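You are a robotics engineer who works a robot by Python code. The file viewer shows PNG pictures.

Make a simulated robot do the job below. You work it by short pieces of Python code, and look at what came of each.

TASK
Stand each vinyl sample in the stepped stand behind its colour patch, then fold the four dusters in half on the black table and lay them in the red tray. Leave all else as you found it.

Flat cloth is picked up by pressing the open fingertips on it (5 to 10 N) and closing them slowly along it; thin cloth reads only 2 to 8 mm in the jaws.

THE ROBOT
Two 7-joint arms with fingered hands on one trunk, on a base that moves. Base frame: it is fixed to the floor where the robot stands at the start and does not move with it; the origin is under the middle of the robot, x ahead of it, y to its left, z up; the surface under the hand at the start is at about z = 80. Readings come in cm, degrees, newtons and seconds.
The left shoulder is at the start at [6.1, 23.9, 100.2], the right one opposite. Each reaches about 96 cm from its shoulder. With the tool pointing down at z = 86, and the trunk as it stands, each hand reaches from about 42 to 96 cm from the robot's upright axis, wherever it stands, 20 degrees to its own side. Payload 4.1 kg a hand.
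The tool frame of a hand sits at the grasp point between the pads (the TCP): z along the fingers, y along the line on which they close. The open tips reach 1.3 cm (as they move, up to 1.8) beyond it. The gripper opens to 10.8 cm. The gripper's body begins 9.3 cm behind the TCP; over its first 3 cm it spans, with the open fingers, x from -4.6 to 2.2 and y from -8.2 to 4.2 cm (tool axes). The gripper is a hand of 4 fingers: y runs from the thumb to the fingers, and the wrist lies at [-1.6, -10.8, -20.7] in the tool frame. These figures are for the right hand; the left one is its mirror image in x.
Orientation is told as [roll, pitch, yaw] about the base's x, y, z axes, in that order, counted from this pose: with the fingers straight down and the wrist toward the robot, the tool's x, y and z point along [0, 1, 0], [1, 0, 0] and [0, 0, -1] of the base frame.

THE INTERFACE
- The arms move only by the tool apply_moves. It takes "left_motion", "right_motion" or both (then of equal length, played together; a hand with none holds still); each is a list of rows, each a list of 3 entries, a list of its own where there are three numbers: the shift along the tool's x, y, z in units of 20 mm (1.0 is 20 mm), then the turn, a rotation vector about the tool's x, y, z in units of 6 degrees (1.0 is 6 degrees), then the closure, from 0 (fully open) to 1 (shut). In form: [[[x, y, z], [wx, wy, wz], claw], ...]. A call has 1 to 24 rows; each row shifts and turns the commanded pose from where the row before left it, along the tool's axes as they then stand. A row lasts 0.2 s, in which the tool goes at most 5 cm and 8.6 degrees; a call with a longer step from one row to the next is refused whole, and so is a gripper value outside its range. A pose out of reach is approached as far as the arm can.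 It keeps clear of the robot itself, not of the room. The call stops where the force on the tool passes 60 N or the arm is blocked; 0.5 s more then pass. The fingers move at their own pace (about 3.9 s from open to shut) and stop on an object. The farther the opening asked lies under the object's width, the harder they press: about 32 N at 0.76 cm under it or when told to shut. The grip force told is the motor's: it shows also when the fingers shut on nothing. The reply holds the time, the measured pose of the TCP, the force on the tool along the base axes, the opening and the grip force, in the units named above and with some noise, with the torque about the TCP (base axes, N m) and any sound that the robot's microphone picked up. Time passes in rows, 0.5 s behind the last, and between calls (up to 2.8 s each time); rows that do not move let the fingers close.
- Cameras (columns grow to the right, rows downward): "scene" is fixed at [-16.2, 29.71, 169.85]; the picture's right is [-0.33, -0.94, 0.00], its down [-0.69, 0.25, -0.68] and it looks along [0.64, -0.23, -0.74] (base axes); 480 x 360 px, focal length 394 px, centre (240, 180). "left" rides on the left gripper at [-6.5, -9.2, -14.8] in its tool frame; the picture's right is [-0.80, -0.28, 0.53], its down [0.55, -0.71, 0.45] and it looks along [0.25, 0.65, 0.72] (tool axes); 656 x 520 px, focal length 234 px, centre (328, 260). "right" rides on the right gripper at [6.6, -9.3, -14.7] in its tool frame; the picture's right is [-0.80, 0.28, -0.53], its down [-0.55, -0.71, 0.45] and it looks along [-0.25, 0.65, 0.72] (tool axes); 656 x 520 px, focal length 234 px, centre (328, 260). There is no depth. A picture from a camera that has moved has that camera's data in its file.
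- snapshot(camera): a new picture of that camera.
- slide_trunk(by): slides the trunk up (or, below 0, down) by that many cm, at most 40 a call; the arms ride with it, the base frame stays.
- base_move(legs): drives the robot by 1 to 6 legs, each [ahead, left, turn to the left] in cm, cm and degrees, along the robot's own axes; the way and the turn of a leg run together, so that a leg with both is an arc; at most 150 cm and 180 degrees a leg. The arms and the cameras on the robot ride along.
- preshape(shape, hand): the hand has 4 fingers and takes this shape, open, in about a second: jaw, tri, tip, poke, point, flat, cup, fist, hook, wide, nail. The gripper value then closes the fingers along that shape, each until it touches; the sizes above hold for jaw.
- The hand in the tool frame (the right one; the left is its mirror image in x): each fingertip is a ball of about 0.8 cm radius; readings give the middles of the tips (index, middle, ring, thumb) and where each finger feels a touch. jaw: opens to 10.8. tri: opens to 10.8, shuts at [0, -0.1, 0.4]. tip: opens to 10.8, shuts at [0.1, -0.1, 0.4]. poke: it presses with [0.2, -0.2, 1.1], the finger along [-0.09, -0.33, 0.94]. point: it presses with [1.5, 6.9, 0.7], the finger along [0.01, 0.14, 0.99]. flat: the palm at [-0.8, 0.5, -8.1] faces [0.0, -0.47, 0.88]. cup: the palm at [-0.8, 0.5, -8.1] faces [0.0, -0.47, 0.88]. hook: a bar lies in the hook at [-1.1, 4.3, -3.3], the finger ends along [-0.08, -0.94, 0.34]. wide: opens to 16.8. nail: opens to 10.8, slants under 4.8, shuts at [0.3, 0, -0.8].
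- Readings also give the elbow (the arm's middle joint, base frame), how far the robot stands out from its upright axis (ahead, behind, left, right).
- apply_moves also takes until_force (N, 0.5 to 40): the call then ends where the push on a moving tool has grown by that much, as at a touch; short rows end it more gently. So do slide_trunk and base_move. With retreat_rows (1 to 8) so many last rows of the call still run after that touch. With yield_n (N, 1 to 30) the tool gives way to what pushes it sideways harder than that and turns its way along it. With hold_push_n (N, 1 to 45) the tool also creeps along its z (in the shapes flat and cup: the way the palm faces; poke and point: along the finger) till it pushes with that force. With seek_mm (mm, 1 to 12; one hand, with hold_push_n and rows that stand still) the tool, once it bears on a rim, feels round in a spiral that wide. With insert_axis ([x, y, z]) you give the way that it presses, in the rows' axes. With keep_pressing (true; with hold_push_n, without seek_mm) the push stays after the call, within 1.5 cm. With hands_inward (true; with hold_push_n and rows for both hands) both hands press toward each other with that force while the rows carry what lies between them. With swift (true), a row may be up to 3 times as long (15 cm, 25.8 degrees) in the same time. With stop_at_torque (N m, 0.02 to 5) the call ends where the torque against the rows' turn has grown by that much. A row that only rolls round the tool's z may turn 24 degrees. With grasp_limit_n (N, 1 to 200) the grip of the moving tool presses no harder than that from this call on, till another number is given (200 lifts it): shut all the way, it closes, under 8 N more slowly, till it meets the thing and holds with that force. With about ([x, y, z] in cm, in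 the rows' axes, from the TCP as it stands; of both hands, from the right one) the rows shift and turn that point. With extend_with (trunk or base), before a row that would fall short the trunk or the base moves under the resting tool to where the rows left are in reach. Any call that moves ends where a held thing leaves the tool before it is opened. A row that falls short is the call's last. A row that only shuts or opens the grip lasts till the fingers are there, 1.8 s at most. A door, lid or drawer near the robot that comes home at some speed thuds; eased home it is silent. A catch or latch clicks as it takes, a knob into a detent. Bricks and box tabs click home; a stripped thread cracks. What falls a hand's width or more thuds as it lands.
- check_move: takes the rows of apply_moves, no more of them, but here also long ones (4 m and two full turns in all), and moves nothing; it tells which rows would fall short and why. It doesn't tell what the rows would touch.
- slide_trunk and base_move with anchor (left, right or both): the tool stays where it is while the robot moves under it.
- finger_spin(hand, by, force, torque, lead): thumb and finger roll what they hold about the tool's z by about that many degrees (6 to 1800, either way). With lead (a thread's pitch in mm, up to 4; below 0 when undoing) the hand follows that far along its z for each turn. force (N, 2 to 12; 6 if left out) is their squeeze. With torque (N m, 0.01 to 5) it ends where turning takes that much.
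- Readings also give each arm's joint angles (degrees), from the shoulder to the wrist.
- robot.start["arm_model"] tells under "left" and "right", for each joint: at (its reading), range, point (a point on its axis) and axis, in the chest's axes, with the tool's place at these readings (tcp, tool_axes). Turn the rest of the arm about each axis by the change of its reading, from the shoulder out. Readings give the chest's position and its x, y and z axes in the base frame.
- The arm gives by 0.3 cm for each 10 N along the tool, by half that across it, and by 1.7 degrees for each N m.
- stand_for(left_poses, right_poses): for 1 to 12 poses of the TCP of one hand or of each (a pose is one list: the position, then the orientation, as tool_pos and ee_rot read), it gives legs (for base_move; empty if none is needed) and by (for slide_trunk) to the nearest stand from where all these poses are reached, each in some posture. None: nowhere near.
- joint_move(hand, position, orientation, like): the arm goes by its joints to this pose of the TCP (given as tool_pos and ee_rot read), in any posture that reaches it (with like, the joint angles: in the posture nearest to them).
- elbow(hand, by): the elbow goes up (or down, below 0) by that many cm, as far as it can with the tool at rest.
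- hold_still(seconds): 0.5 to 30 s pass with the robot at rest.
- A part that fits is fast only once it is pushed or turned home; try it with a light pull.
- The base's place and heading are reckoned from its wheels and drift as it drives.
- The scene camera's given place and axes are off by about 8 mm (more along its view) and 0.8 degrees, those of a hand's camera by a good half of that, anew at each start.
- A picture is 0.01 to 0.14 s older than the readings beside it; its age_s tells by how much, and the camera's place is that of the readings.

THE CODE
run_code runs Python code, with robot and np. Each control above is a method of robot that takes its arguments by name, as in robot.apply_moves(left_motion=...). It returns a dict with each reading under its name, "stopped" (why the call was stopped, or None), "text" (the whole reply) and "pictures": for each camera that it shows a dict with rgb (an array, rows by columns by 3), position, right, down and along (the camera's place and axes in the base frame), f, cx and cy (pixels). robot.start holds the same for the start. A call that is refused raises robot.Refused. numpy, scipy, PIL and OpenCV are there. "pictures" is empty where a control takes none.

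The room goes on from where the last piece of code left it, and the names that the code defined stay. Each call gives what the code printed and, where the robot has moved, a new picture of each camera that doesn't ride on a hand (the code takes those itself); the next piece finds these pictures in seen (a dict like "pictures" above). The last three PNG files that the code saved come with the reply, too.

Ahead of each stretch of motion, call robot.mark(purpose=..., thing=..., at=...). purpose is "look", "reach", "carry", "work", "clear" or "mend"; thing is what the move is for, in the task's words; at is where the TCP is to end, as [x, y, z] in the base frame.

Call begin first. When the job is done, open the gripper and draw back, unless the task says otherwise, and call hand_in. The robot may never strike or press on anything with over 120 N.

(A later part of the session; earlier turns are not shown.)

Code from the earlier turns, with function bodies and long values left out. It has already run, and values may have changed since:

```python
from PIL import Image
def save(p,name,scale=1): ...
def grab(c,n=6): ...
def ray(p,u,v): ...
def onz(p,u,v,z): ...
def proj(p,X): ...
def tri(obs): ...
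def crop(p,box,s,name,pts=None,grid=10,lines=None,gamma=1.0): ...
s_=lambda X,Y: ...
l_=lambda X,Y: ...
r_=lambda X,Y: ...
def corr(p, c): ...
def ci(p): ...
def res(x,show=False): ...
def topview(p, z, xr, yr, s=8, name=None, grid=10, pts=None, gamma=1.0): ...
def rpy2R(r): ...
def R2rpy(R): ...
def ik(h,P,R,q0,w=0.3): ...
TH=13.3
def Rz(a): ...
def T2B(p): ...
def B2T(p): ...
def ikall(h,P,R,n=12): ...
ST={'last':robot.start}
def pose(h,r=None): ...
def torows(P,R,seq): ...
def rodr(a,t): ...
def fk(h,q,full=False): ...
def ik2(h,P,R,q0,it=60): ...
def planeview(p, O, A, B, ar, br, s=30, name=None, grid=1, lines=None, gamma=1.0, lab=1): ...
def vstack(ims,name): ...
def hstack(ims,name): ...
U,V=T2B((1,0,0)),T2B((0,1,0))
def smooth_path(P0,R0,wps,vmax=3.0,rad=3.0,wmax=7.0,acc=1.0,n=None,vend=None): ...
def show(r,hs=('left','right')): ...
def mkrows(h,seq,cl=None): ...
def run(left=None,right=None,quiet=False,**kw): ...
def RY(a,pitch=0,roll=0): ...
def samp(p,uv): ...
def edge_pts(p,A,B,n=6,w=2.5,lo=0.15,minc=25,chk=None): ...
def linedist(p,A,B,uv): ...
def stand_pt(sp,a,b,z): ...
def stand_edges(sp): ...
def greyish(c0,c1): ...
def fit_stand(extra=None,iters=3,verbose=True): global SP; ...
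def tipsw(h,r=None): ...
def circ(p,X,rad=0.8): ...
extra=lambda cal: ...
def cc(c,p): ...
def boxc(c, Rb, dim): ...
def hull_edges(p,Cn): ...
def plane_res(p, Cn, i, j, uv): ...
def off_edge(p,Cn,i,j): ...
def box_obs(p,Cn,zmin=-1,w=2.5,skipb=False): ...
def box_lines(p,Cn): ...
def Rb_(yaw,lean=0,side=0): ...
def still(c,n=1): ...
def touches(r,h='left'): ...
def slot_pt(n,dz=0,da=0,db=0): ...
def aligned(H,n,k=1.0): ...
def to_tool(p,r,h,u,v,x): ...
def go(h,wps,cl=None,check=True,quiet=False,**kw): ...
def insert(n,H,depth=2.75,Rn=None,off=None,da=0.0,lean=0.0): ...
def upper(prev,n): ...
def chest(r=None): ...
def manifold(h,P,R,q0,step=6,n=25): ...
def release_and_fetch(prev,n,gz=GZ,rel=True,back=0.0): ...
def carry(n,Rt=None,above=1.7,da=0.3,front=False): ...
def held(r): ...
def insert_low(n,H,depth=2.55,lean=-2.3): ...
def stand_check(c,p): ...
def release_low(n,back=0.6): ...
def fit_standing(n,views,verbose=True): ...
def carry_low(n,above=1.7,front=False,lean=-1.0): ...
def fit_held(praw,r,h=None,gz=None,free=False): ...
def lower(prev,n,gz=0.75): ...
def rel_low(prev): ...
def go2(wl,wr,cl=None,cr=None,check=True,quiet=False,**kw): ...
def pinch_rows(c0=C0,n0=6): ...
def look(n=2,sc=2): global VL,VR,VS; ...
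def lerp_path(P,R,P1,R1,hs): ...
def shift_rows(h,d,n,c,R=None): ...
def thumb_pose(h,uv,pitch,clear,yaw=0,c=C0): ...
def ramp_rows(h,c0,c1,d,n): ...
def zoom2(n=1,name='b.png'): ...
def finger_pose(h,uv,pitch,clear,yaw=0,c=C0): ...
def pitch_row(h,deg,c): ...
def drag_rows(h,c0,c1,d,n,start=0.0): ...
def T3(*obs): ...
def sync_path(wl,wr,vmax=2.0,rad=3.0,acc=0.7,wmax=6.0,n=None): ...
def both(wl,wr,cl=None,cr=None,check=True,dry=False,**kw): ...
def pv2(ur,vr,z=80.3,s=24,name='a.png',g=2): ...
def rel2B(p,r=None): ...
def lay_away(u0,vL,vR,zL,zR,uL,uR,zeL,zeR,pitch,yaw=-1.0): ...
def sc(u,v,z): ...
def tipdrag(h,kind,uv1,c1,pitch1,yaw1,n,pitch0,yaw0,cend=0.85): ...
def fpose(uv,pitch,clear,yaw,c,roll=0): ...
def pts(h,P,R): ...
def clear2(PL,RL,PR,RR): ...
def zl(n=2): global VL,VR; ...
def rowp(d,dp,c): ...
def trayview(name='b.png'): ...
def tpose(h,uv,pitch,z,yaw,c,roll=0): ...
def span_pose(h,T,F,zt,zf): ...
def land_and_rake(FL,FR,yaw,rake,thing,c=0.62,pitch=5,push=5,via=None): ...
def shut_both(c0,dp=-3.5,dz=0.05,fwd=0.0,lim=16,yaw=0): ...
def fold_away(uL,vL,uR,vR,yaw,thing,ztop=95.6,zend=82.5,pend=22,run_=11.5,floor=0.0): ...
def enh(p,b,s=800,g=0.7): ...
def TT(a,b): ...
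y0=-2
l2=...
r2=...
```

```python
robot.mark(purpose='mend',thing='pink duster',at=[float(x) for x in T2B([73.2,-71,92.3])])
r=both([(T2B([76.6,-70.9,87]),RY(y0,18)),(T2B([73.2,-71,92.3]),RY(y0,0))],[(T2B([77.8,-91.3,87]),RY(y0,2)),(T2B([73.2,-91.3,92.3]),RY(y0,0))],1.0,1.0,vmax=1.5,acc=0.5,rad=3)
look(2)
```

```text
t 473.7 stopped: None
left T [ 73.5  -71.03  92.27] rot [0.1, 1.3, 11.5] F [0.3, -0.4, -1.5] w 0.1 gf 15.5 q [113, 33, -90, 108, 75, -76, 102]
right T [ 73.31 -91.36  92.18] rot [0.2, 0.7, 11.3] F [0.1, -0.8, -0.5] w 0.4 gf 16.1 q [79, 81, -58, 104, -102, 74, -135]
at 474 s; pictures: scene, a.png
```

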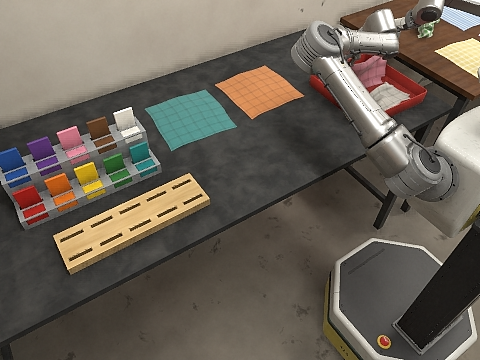

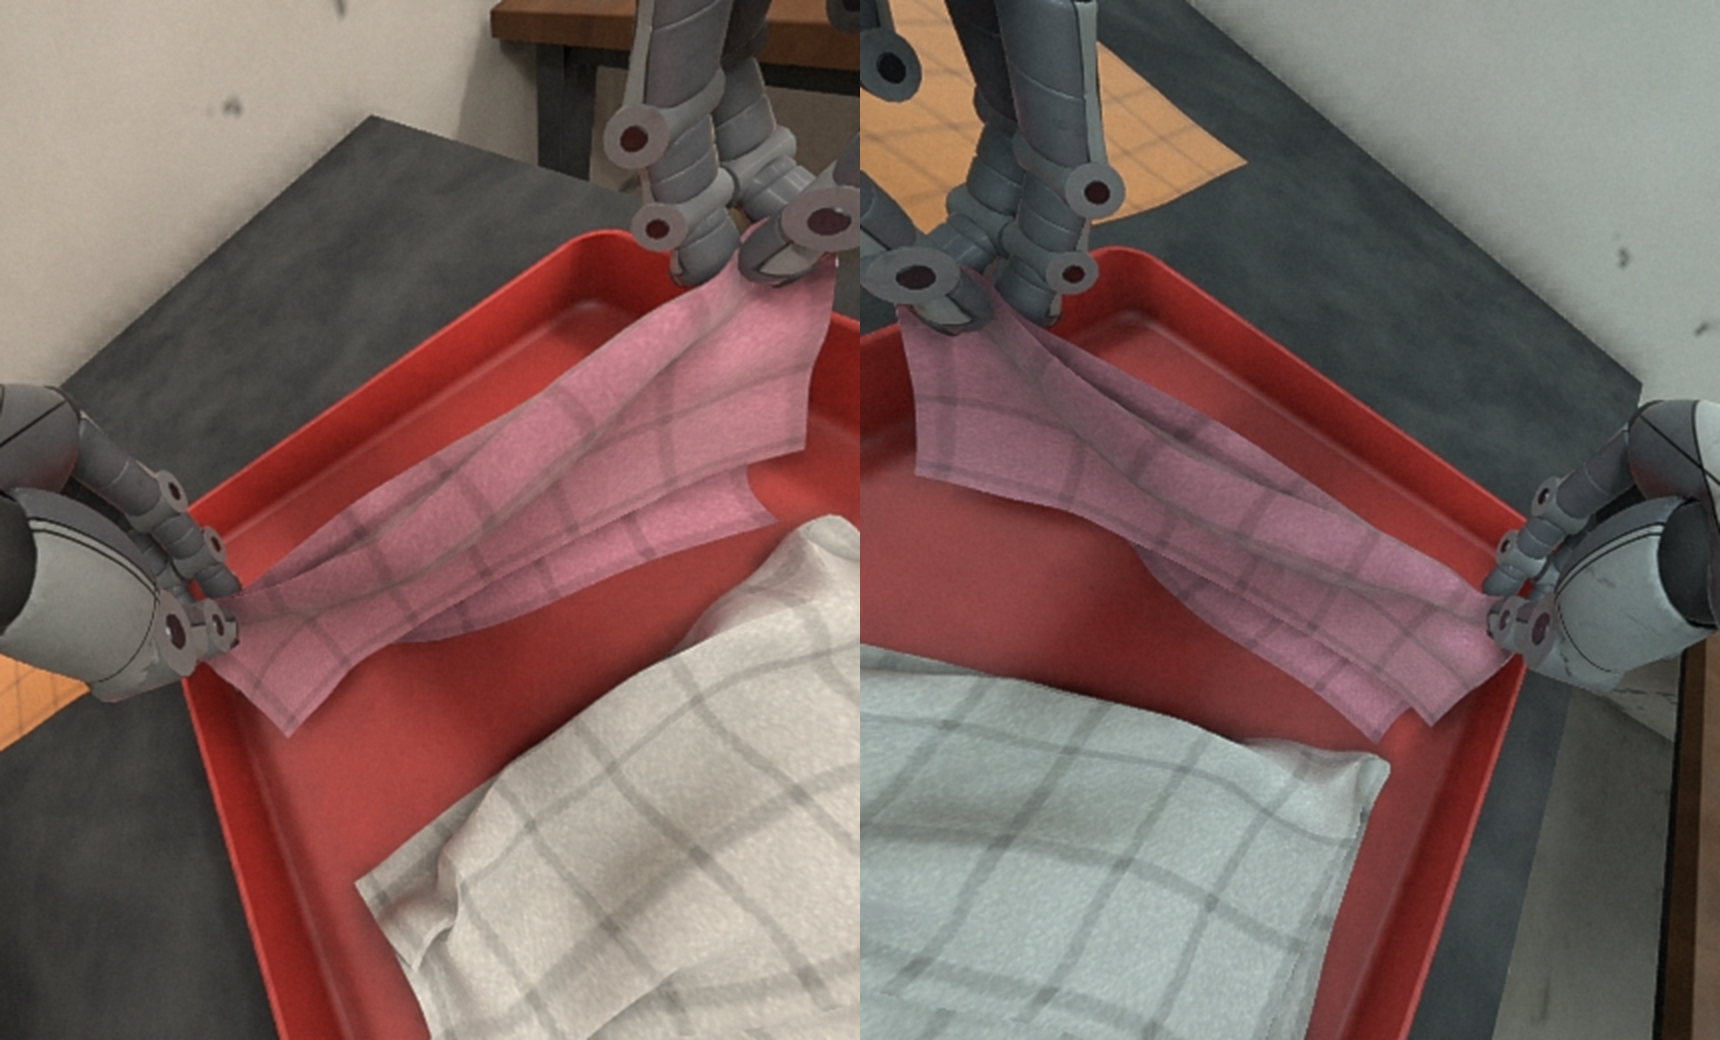

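```python
print('NL',TT((290,737),(917,473)));print('NR',TT((803,450),(1433,725)));print('FR',TT((776,525),(1380,742)))
print('bottom stripe2',TT((655,556),(1318,692)))
for px in [(655,556),(548,597),(460,632),(400,642)]: print(B2T(onz(VL,226+px[0]/2,px[1]/2,80.5)).round(1))
for px in [(1318,692),(1240,640),(1180,603),(1132,545)]: print(B2T(onz(VR,(px[0]-860)/2,px[1]/2,80.5)).round(1))
S=grab('scene',8)
Image.fromarray(S['rgb'].astype(np.uint8)).crop((320,20,440,120)).resize((1200,1000),Image.LANCZOS).save('b.png')
```

```text
NL (array([ 70.83, -68.82,  82.6 ]), [array([0.1, 0.2]), array([ 0.3, -0.2])])
NR (array([ 70.81, -93.11,  81.9 ]), [array([-0.2, -0.2]), array([-0.1,  0.2])])
FR (array([ 69.39, -91.3 ,  79.76]), [array([-0.6, -0.6]), array([-0.3,  0.5])])
bottom stripe2 (array([ 70.23, -86.96,  80.83]), [array([0.7, 0.7]), array([ 0.4, -0.7])])
[ 70.4 -87.1  80.5]
[ 71.1 -82.7  80.5]
[ 71.7 -78.6  80.5]
[ 72.7 -75.9  80.5]
[ 70.2 -87.   80.5]
[ 70.9 -82.3  80.5]
[ 71.2 -79.   80.5]
[ 72.7 -75.6  80.5]
at 474 s; pictures: b.png
```

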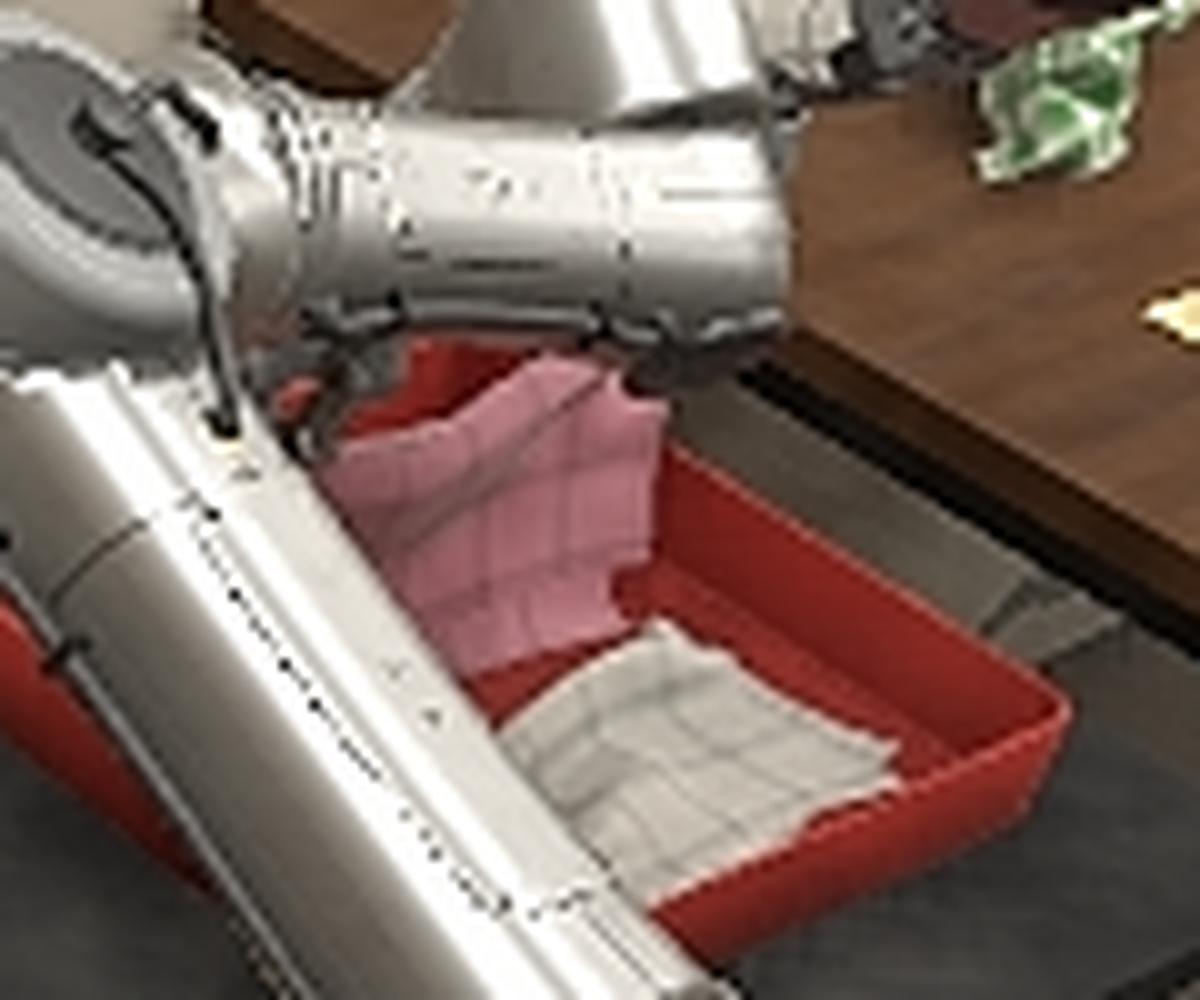

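```python
r=both([(T2B([68.8,-69.8,91.6]),RY(y0,4))],[(T2B([71.8,-90.0,91.5]),RY(y0,0))],1.0,1.0,vmax=1.0,acc=0.4)
look(2)
```

```text
t 476.0 stopped: None
left T [ 68.79 -69.75  91.54] rot [-0.1, 3.7, 11.5] F [-0.7, 1.0, -0.8] w 0.0 gf 16.6 q [114, 36, -89, 117, 77, -78, 107]
right T [ 71.82 -89.95  91.52] rot [-0.2, 0.1, 11.3] F [-0.7, 0.0, -2.9] w 0.4 gf 15.7 q [79, 81, -58, 109, -103, 75, -130]
at 477 s; pictures: scene, a.png
```

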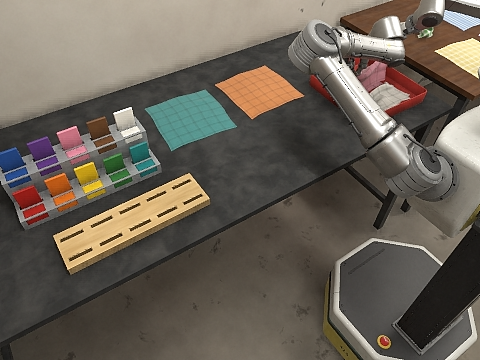

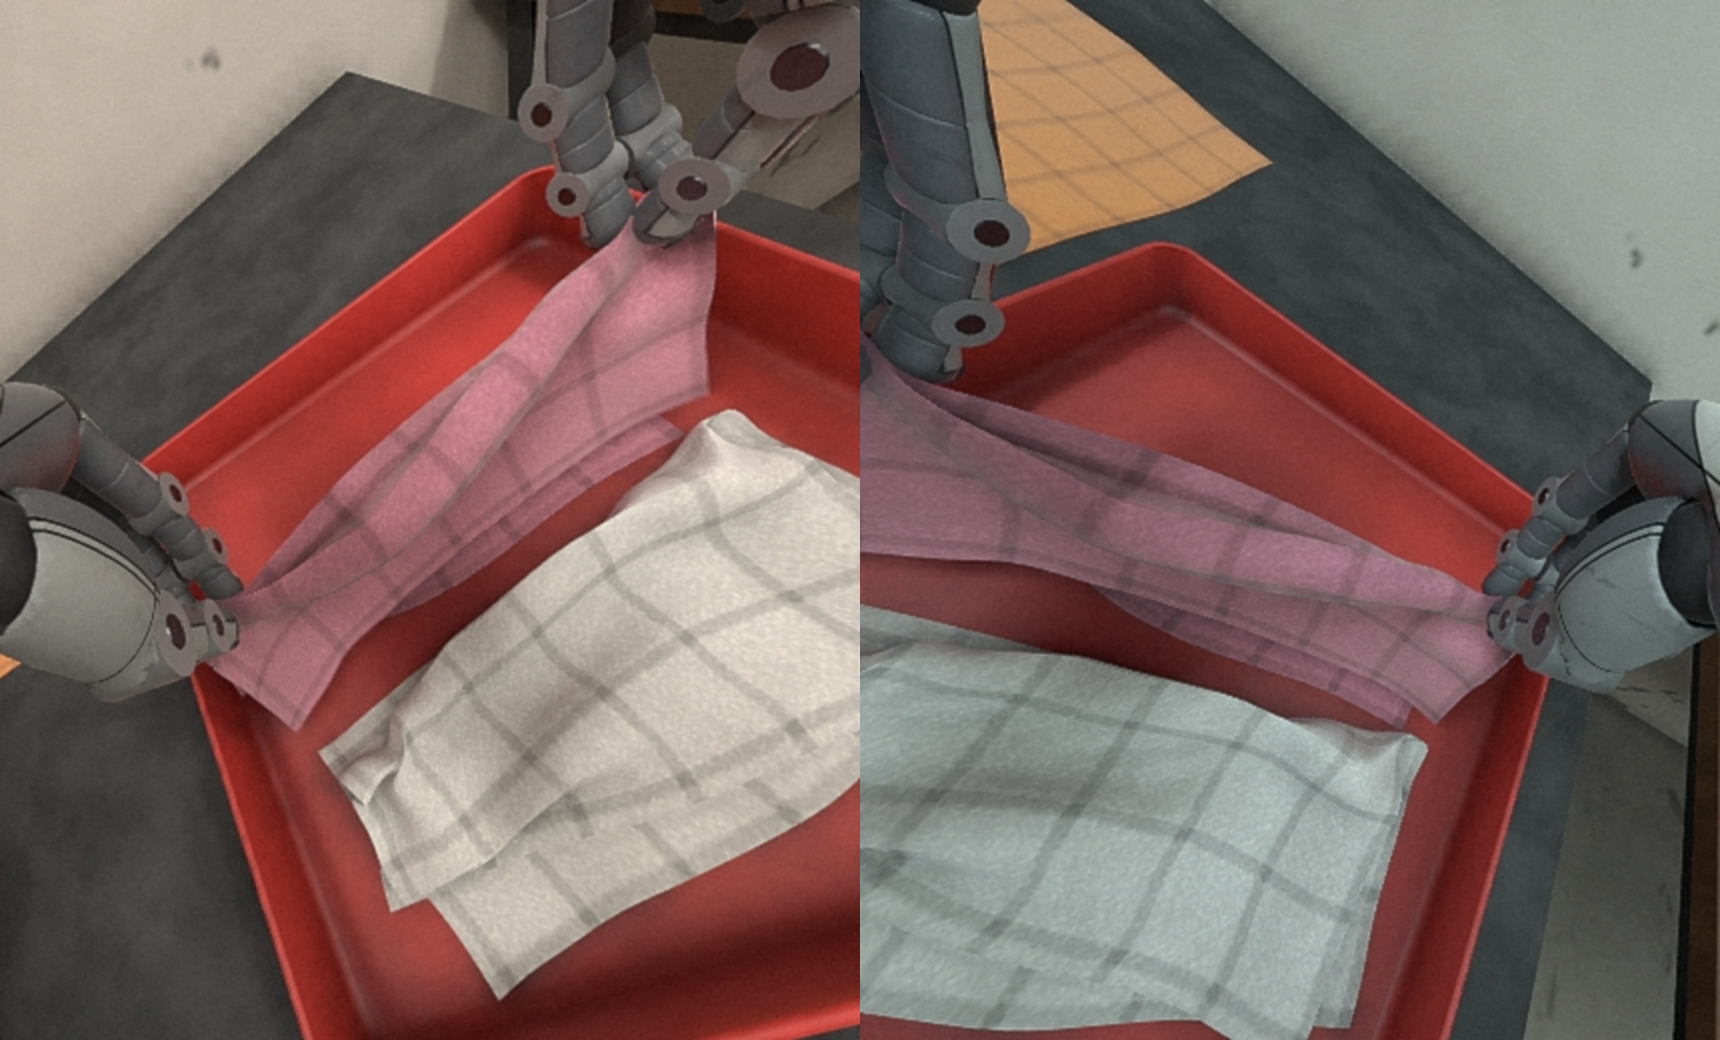

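```python
print('NR',TT((708,394),(1438,724)));print('FR',TT((682,432),(1405,730)))
for z in (80.5,81.5,82.5):
    print(z,'FL',B2T(onz(VL,226+243/2,696/2,z)).round(1),'NL',B2T(onz(VL,226+299/2,732/2,z)).round(1))
for px in [(1400,727),(1320,682),(1240,655),(1160,630),(1100,592)]: print(B2T(onz(VR,(px[0]-860)/2,px[1]/2,80.5)).round(1))
for px in [(320,752),(400,690),(620,497),(720,412)]: print('white',B2T(onz(VL,226+px[0]/2,px[1]/2,81.2)).round(1))
```

```text
NR (array([ 69.53, -92.02,  81.28]), [array([-0.1, -0. ]), array([-0. ,  0.1])])
FR (array([ 68.93, -90.7 ,  80.22]), [array([1.4, 0.6]), array([ 0.2, -1.1])])
80.5 FL [ 69.2 -65.5  80.5] NL [ 66.  -67.6  80.5]
81.5 FL [ 68.8 -65.9  81.5] NL [ 65.8 -67.9  81.5]
82.5 FL [ 68.5 -66.3  82.5] NL [ 65.6 -68.3  82.5]
[ 68.8 -90.3  80.5]
[ 69.1 -85.5  80.5]
[ 68.7 -81.5  80.5]
[ 68.2 -78.   80.5]
[ 68.6 -75.   80.5]
white [ 64.6 -68.4  81.2]
white [ 65.3 -73.4  81.2]
white [ 67.7 -86.4  81.2]
white [ 68.6 -91.7  81.2]
at 477 s; pictures: none, as the robot has not moved
```

```python
wl=[(T2B([69.3,-69.6,90.3]),RY(y0,3)),(T2B([72.2,-69.5,88.0]),RY(y0,4)),(T2B([75.4,-69.5,85.4]),RY(y0,9)),(T2B([77.8,-69.6,82.6]),RY(y0,16))]
wr=[(T2B([71.9,-89.7,90.3]),RY(y0,0)),(T2B([73.5,-89.6,88.1]),RY(y0,3)),(T2B([75.9,-89.6,85.4]),RY(y0,8)),(T2B([78.0,-89.7,82.7]),RY(y0,14))]
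r=both(wl,wr,1.0,1.0,vmax=1.0,acc=0.4,rad=1.5)
print(touches(r,'left'),touches(r,'right'))
look(2); pv2((62,86),(-98,-62),z=80.7,s=26,name='b.png',g=2)
```

```text
t 481.2 stopped: None
left T [ 77.8  -69.67  82.59] rot [-0.1, 15.9, 10.8] F [1.2, 0.2, -0.9] w 0.0 gf 15.9 q [104, 28, -92, 92, 84, -70, 86]
right T [ 78.1  -89.71  82.68] rot [0.1, 13.5, 11.3] F [-0.2, -0.5, 0.8] w 0.4 gf 16.7 q [76, 68, -65, 87, -100, 75, -142]
[] []
at 481 s; pictures: scene, a.png, b.png
```

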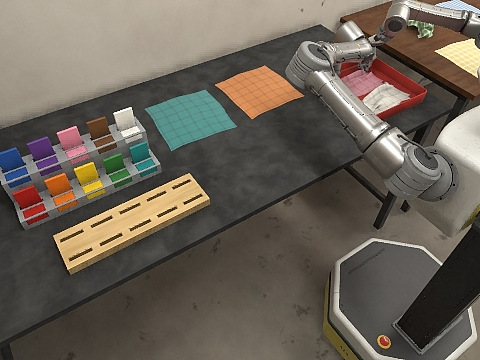

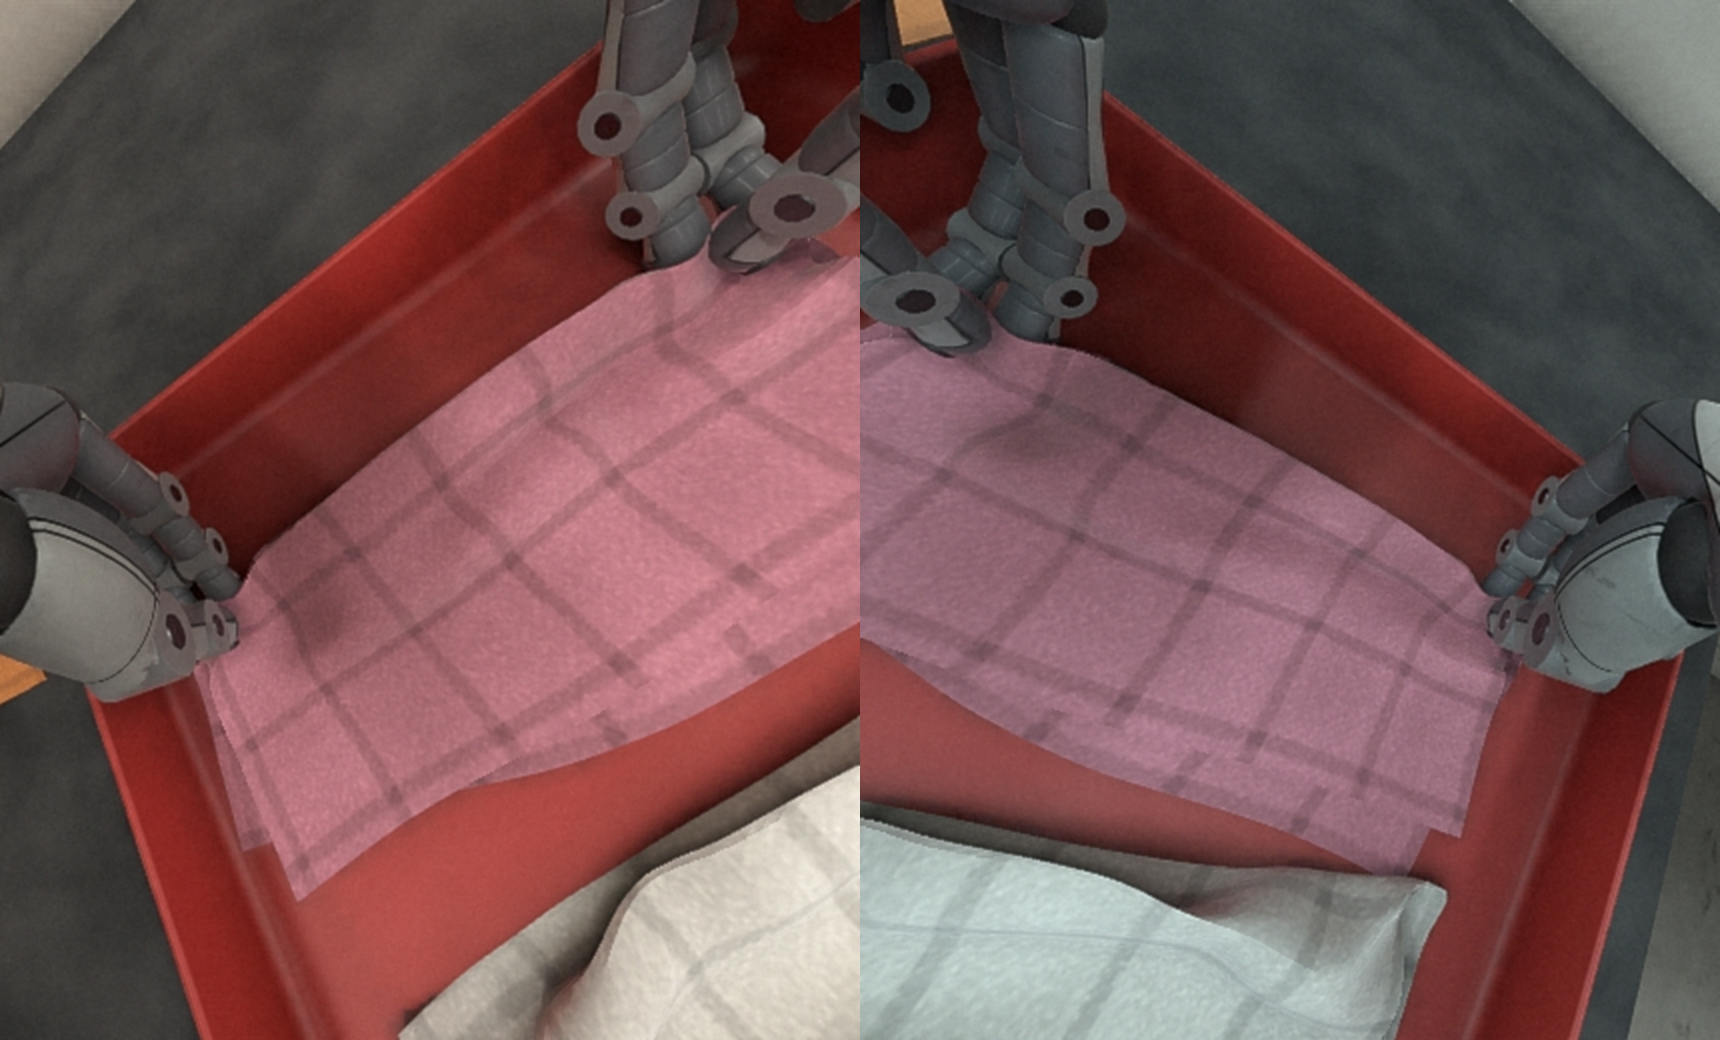

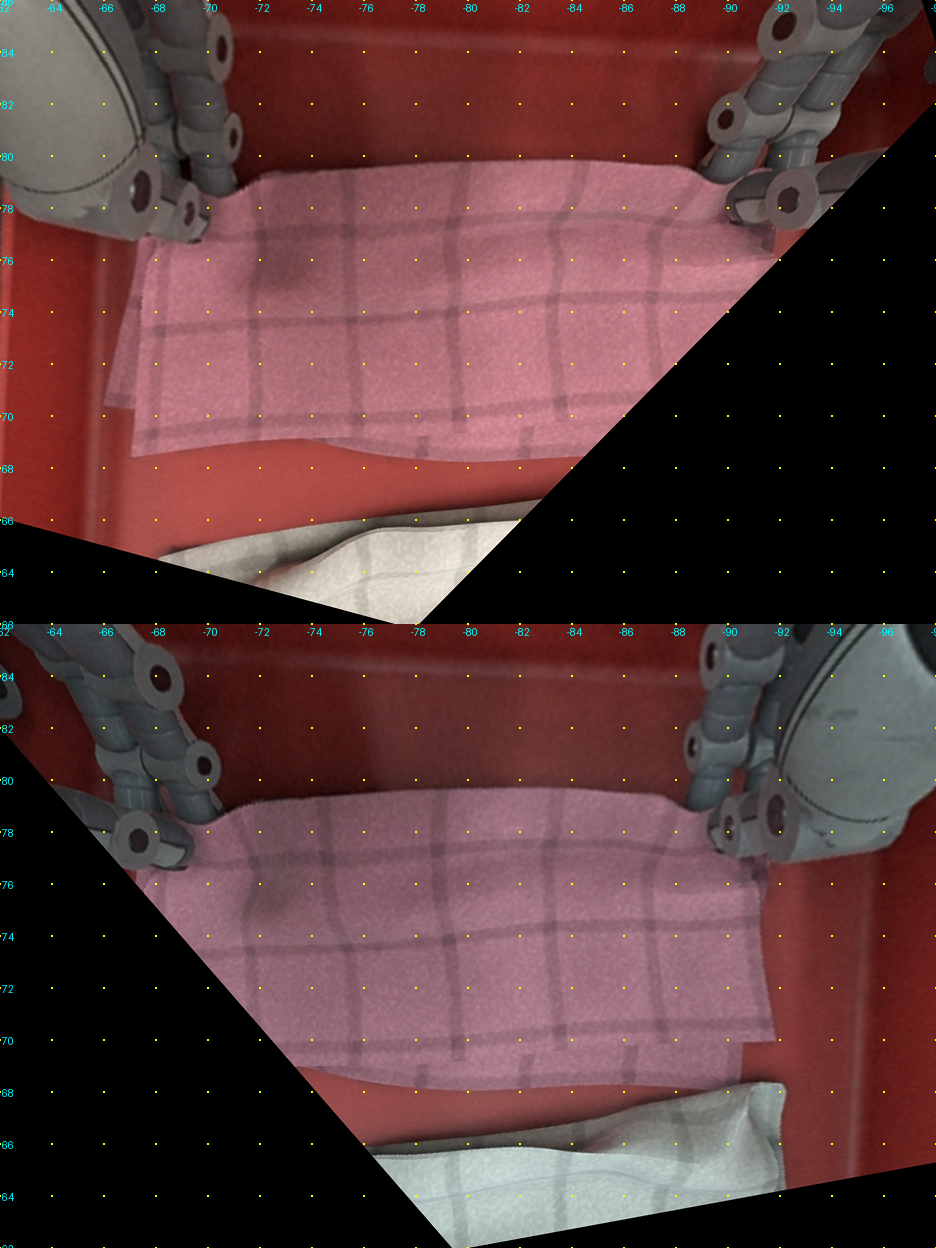

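```python
robot.mark(purpose='clear',thing='pink duster',at=[float(x) for x in T2B([77,-69.6,93])])
rows={}
for h in ('left','right'):
    R=pose(h)[1]
    a=ramp_rows(h,1.0,0.76,-0.4*U+np.array([0,0,0.5]),5)
    d=-0.6*U+np.array([0,0,9.5]); w=np.array([0.6,1.1,1.6,1.9,1.9,1.4,0.7]); w/=w.sum()
    a+=[[list(map(float,R.T@(d*x)/2)),[0,0,0],float(c)] for x,c in zip(w,np.linspace(0.73,0.62,7))]
    rows[h]=a
r=run(left=rows['left'],right=rows['right'])
look(2); pv2((52,86),(-98,-62),z=80.8,s=22,name='b.png',g=2)
```

```text
t 484.2 stopped: None
left T [ 76.83 -69.58  92.54] rot [0.1, 16.2, 11.0] F [-0.8, 0.3, -0.2] w 3.96 gf 0.1 q [111, 31, -86, 91, 93, -77, 82]
right T [ 77.05 -89.71  92.75] rot [0.1, 13.5, 11.3] F [0.9, -1.3, -2.6] w 4.12 gf 0.1 q [84, 70, -62, 86, -95, 84, -144]
at 484 s; pictures: scene, a.png, b.png
```

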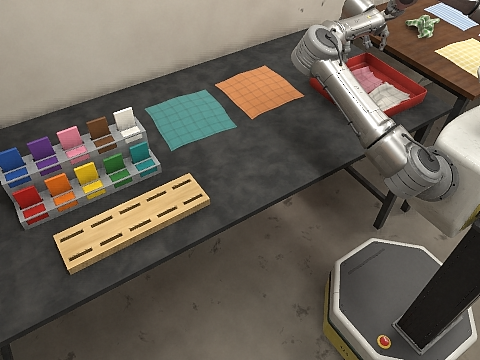

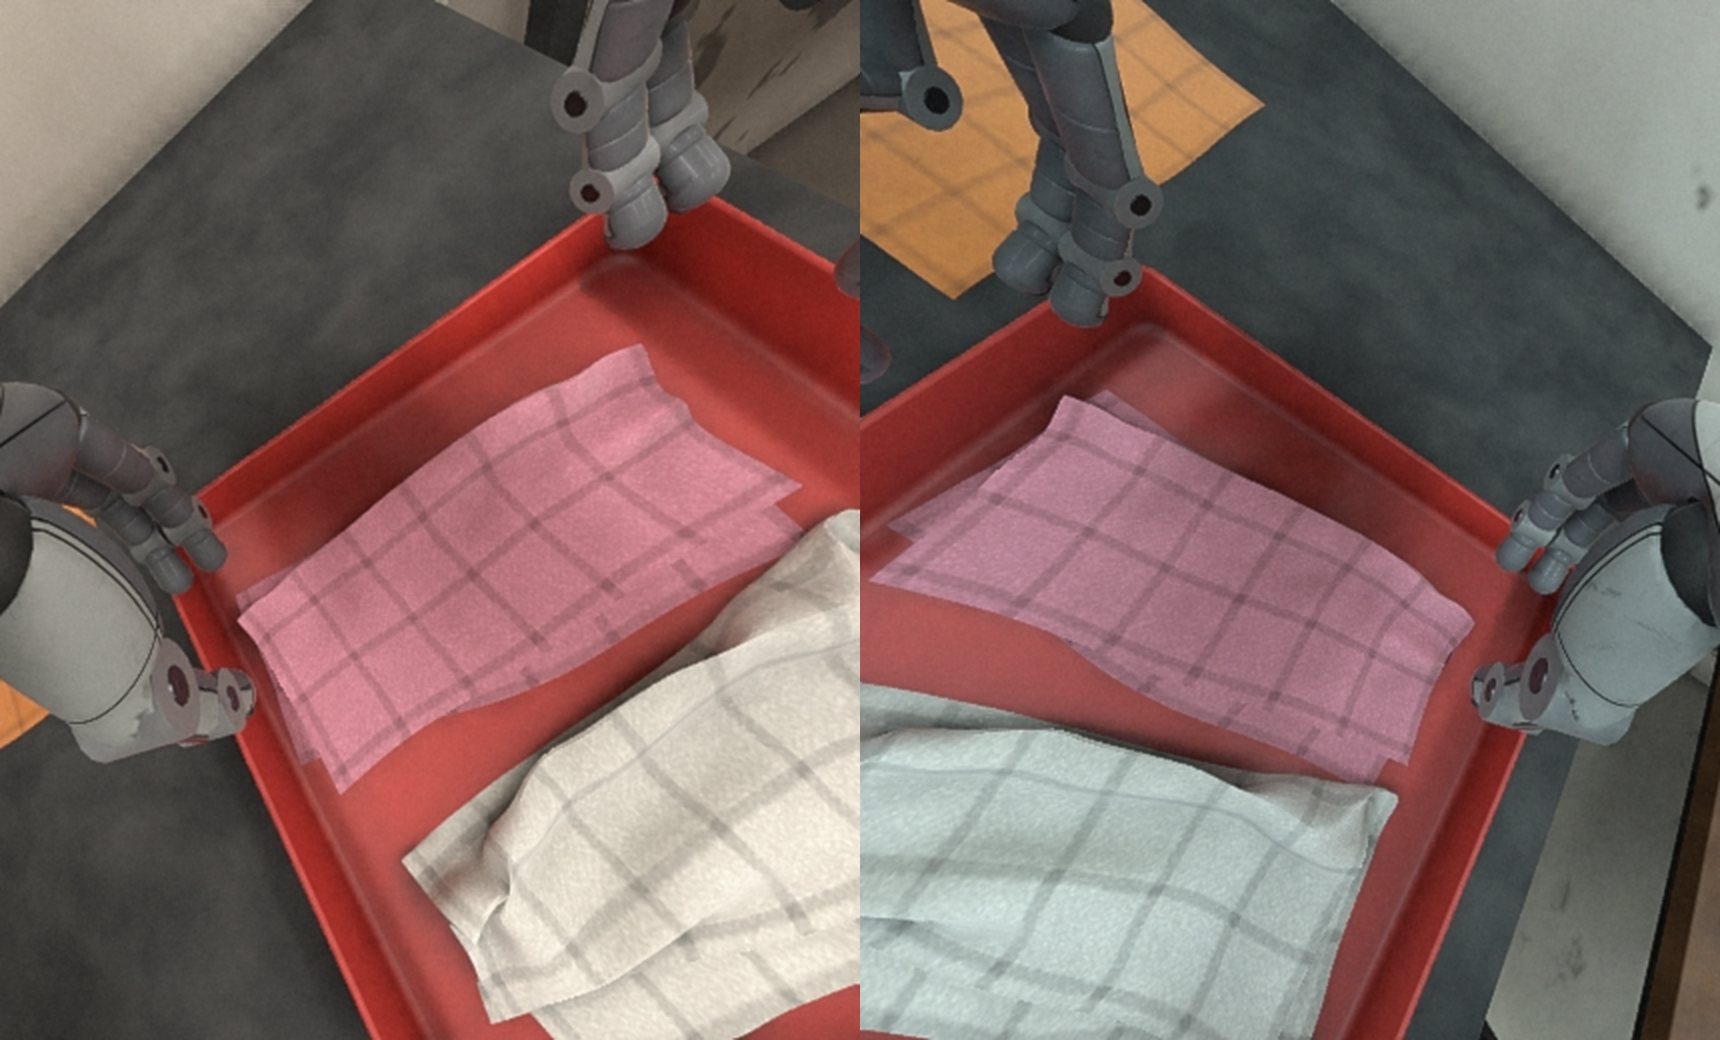

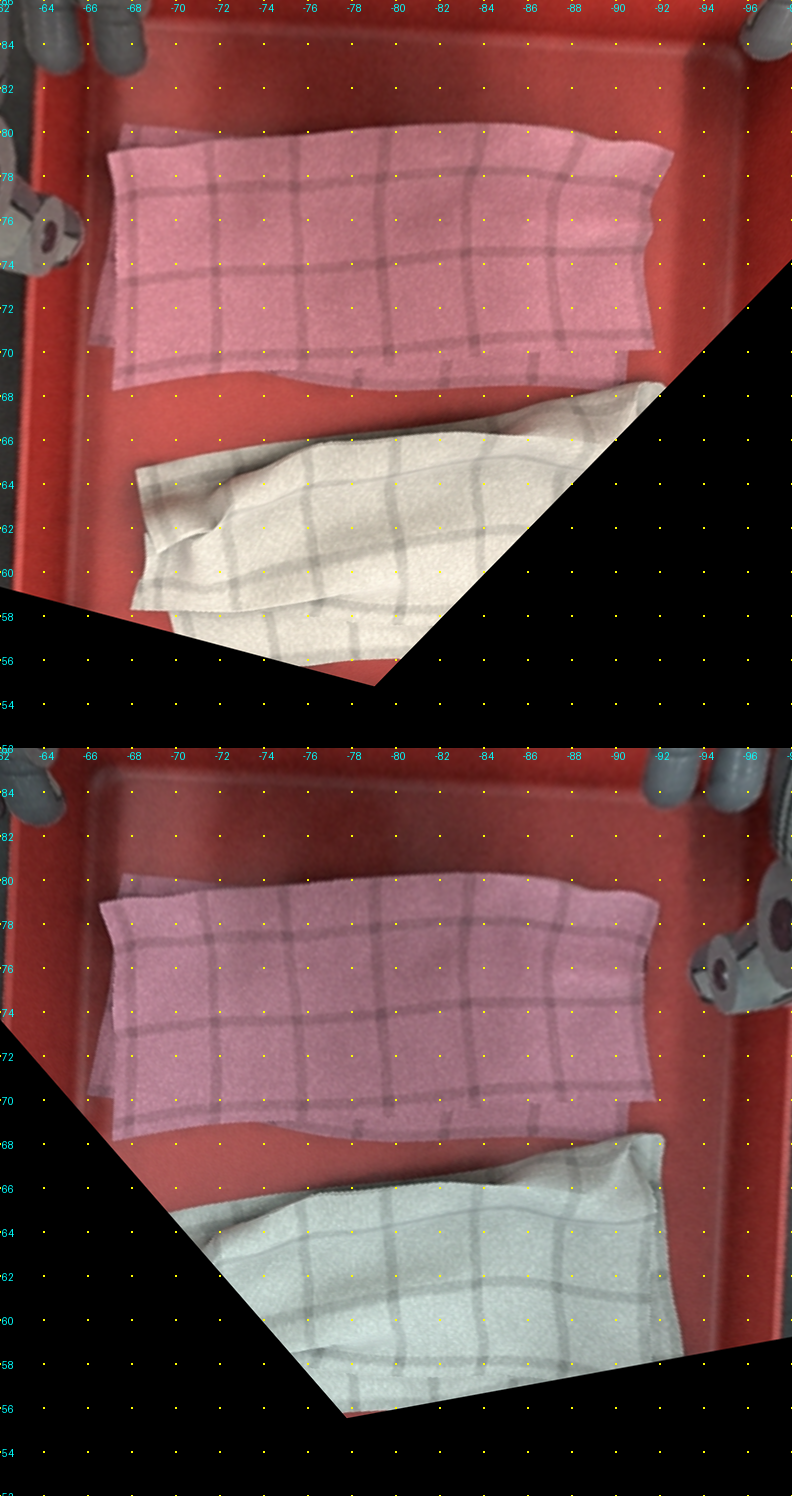

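```python
print('FR',B2T(onz(VR,(1265-860)/2,103/2,80.2)).round(2),'NR',B2T(onz(VR,(955-860)/2,299/2,80.2)).round(2))
S=cc('scene',grab('scene',8))
planeview(S,(0,0,80.2),U,V,(74,112),(-66,2),16,'b.png',2)
def reach(FL,FR,yaw,c=0.62,pitch=5):
    Pl,Rl=fpose(FL,pitch,0.2,yaw,c);Pr,Rr_=fpose(FR,pitch,0.2,yaw,c)
    both([(Pl+[0,0,9],Rl),(Pl,Rl)],[(Pr+[0,0,9],Rr_),(Pr,Rr_)],c,c,vmax=3.5,acc=1.0,dry=True)
    return Pl,Rl,Pr,Rr_
Pl,Rl,Pr,Rr_=reach((97.7,-36.9),(97.6,-57.6),0)
from scipy.spatial.transform import Rotation as Rot
print(robot.stand_for(left_poses=[[*map(float,Pl),0,5,TH]],right_poses=[[*map(float,Pr),0,5,TH]])['text'])
```

```text
FR [106.03 -59.78  80.2 ] NR [ 80.65 -59.69  80.2 ]
17 every row is in reach
left fingertips at the last pose, as now bent (base frame): [[103.7, -14.4, 80.9], [103.3, -12.6, 80.9], [99.9, -11.5, 87.6], [98.0, -14.6, 81.5]]
right fingertips at the last pose, as now bent (base frame): [[108.0, -32.7, 80.9], [108.4, -34.5, 80.9], [106.0, -36.9, 87.6], [102.8, -35.1, 81.5]]
legs: [[15.0, 0.0, 0.0]]
by: 0.0
at 484 s; pictures: scene, b.png
```

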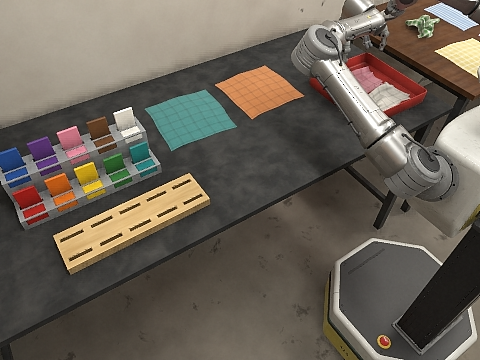

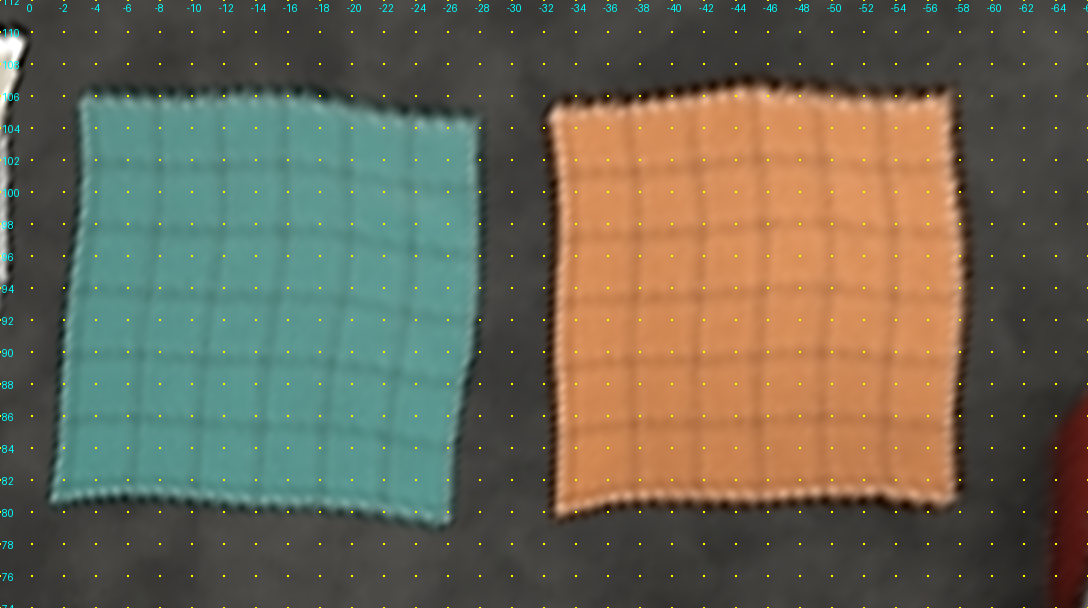

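```python
Pl,Rl=fpose((97.2,-36.9),5,0.2,1,0.62);Pr,Rr_=fpose((97.7,-57.6),5,0.2,1,0.62)
robot.mark(purpose='reach',thing='orange duster',at=[float(x) for x in Pl])
r=both([(Pl+[0,0,9.5]-3*U-4*V,Rl),(Pl+[0,0,6],Rl)],[(Pr+[0,0,9.5]-3*U-4*V,Rr_),(Pr+[0,0,6],Rr_)],0.62,0.62,vmax=3.6,acc=0.9,rad=5)
look(3); pv2((76,110),(-65,-29),z=80.15,s=22,name='b.png',g=2)
```

```text
t 488.3 stopped: None
left T [ 94.39 -36.97  87.53] rot [0.0, 5.1, 14.4] F [-0.6, 0.5, 0.2] w 3.96 gf 0.0 q [96, 54, -92, 80, 81, -59, 54]
right T [ 95.02 -57.66  87.63] rot [0.0, 5.3, 14.2] F [0.0, -0.4, 0.0] w 4.12 gf 0.1 q [97, 16, -67, 28, -108, 71, -148]
at 488 s; pictures: scene, a.png, b.png
```

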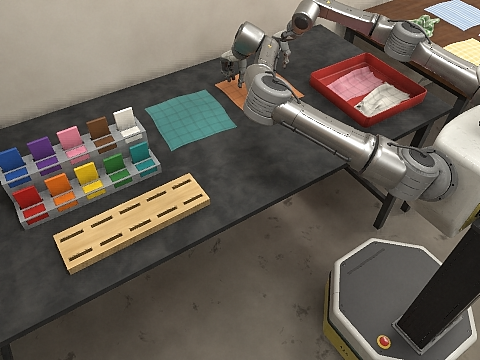

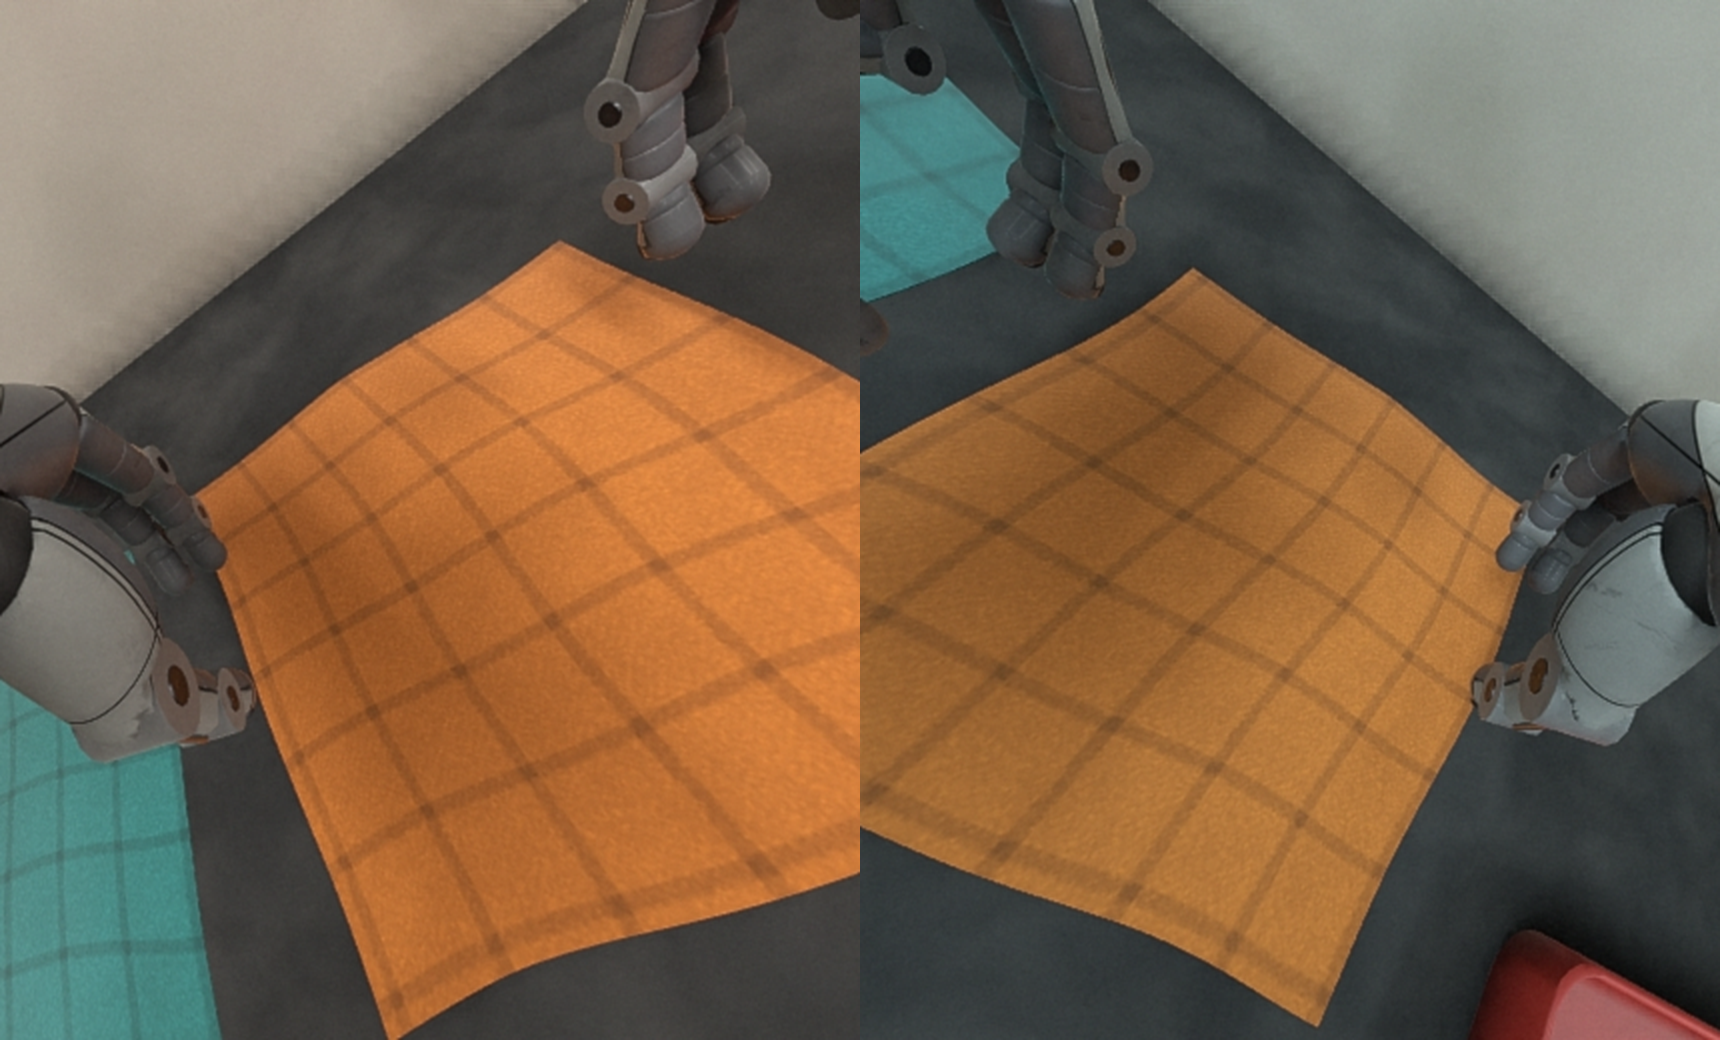

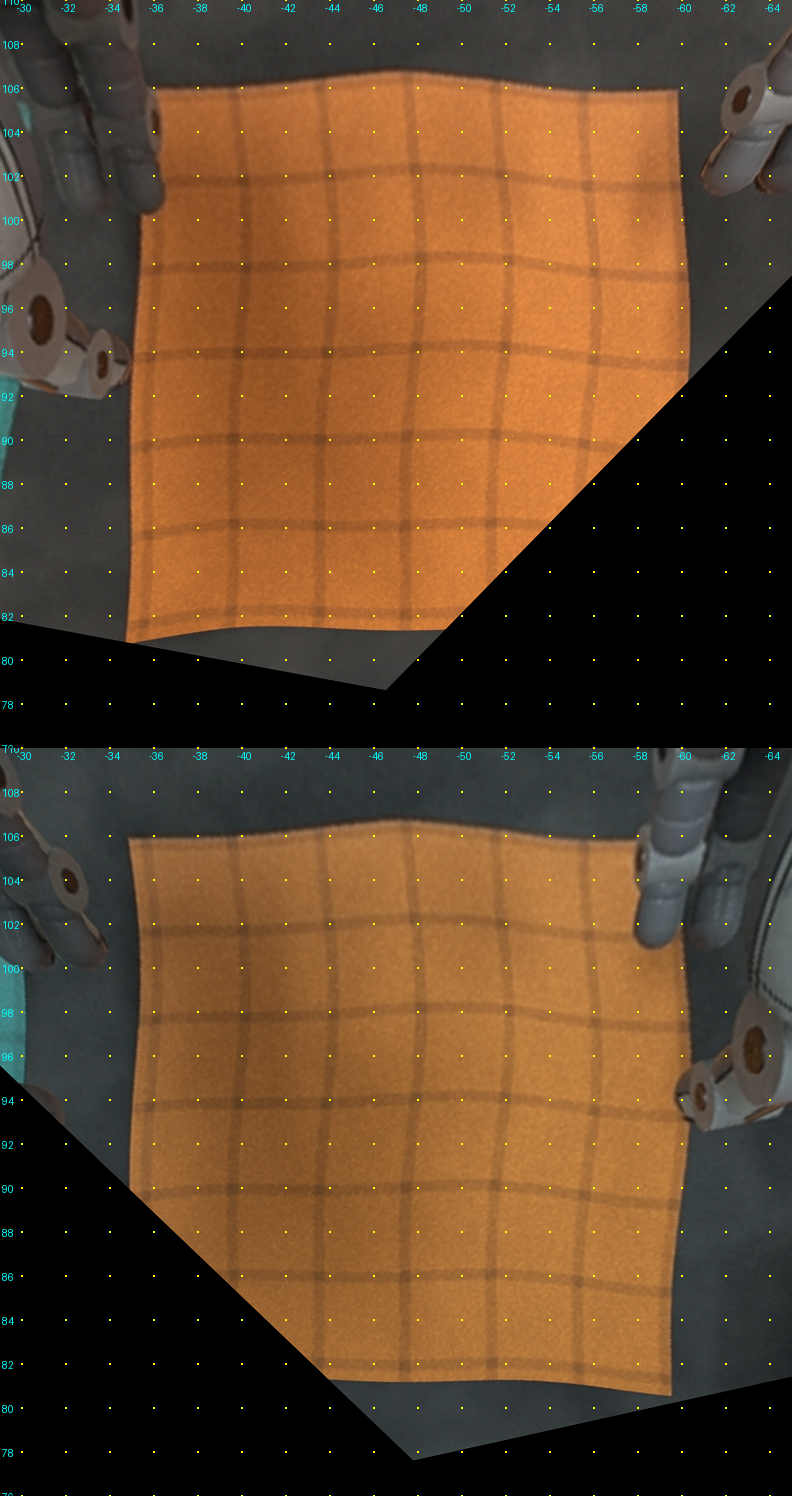

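```python
yo=-1
r=land_and_rake((98.0,-37.6),(97.6,-58.0),yo,3.6,'orange duster')
look(2); zoom2(2)
```

```text
t 490.3 stopped: None
left T [ 95.23 -37.58  81.73] rot [0.0, 4.9, 12.4] F [0.0, -0.1, -1.3] w 3.96 gf 0.1 q [91, 52, -93, 79, 78, -54, 54]
right T [ 94.77 -58.01  81.6 ] rot [0.0, 4.7, 12.7] F [0.7, 0.4, -1.5] w 4.12 gf 0.1 q [93, 16, -70, 34, -111, 67, -142]
t 493.4 stopped: None
left T [ 91.74 -37.53  81.61] rot [-0.4, 4.1, 12.5] F [3.7, 2.1, 6.0] w 4.12 gf 0.0 q [91, 57, -93, 89, 72, -54, 61]
right T [ 91.16 -57.88  81.6 ] rot [0.1, 4.2, 12.7] F [1.8, -0.2, 5.1] w 4.16 gf 0.0 q [92, 22, -72, 49, -112, 70, -132]
[[-1.02, 3.29, 0.5], [0.98, 2.87, 0.48], [2.65, -0.78, -5.98], [0.18, -2.89, 0.32]] [[0.94, 2.71, 0.4], [-1.04, 2.81, 0.38], [-2.65, -0.69, -5.95], [-0.19, -2.86, 0.4]]
at 494 s; pictures: scene, a.png, b.png
```

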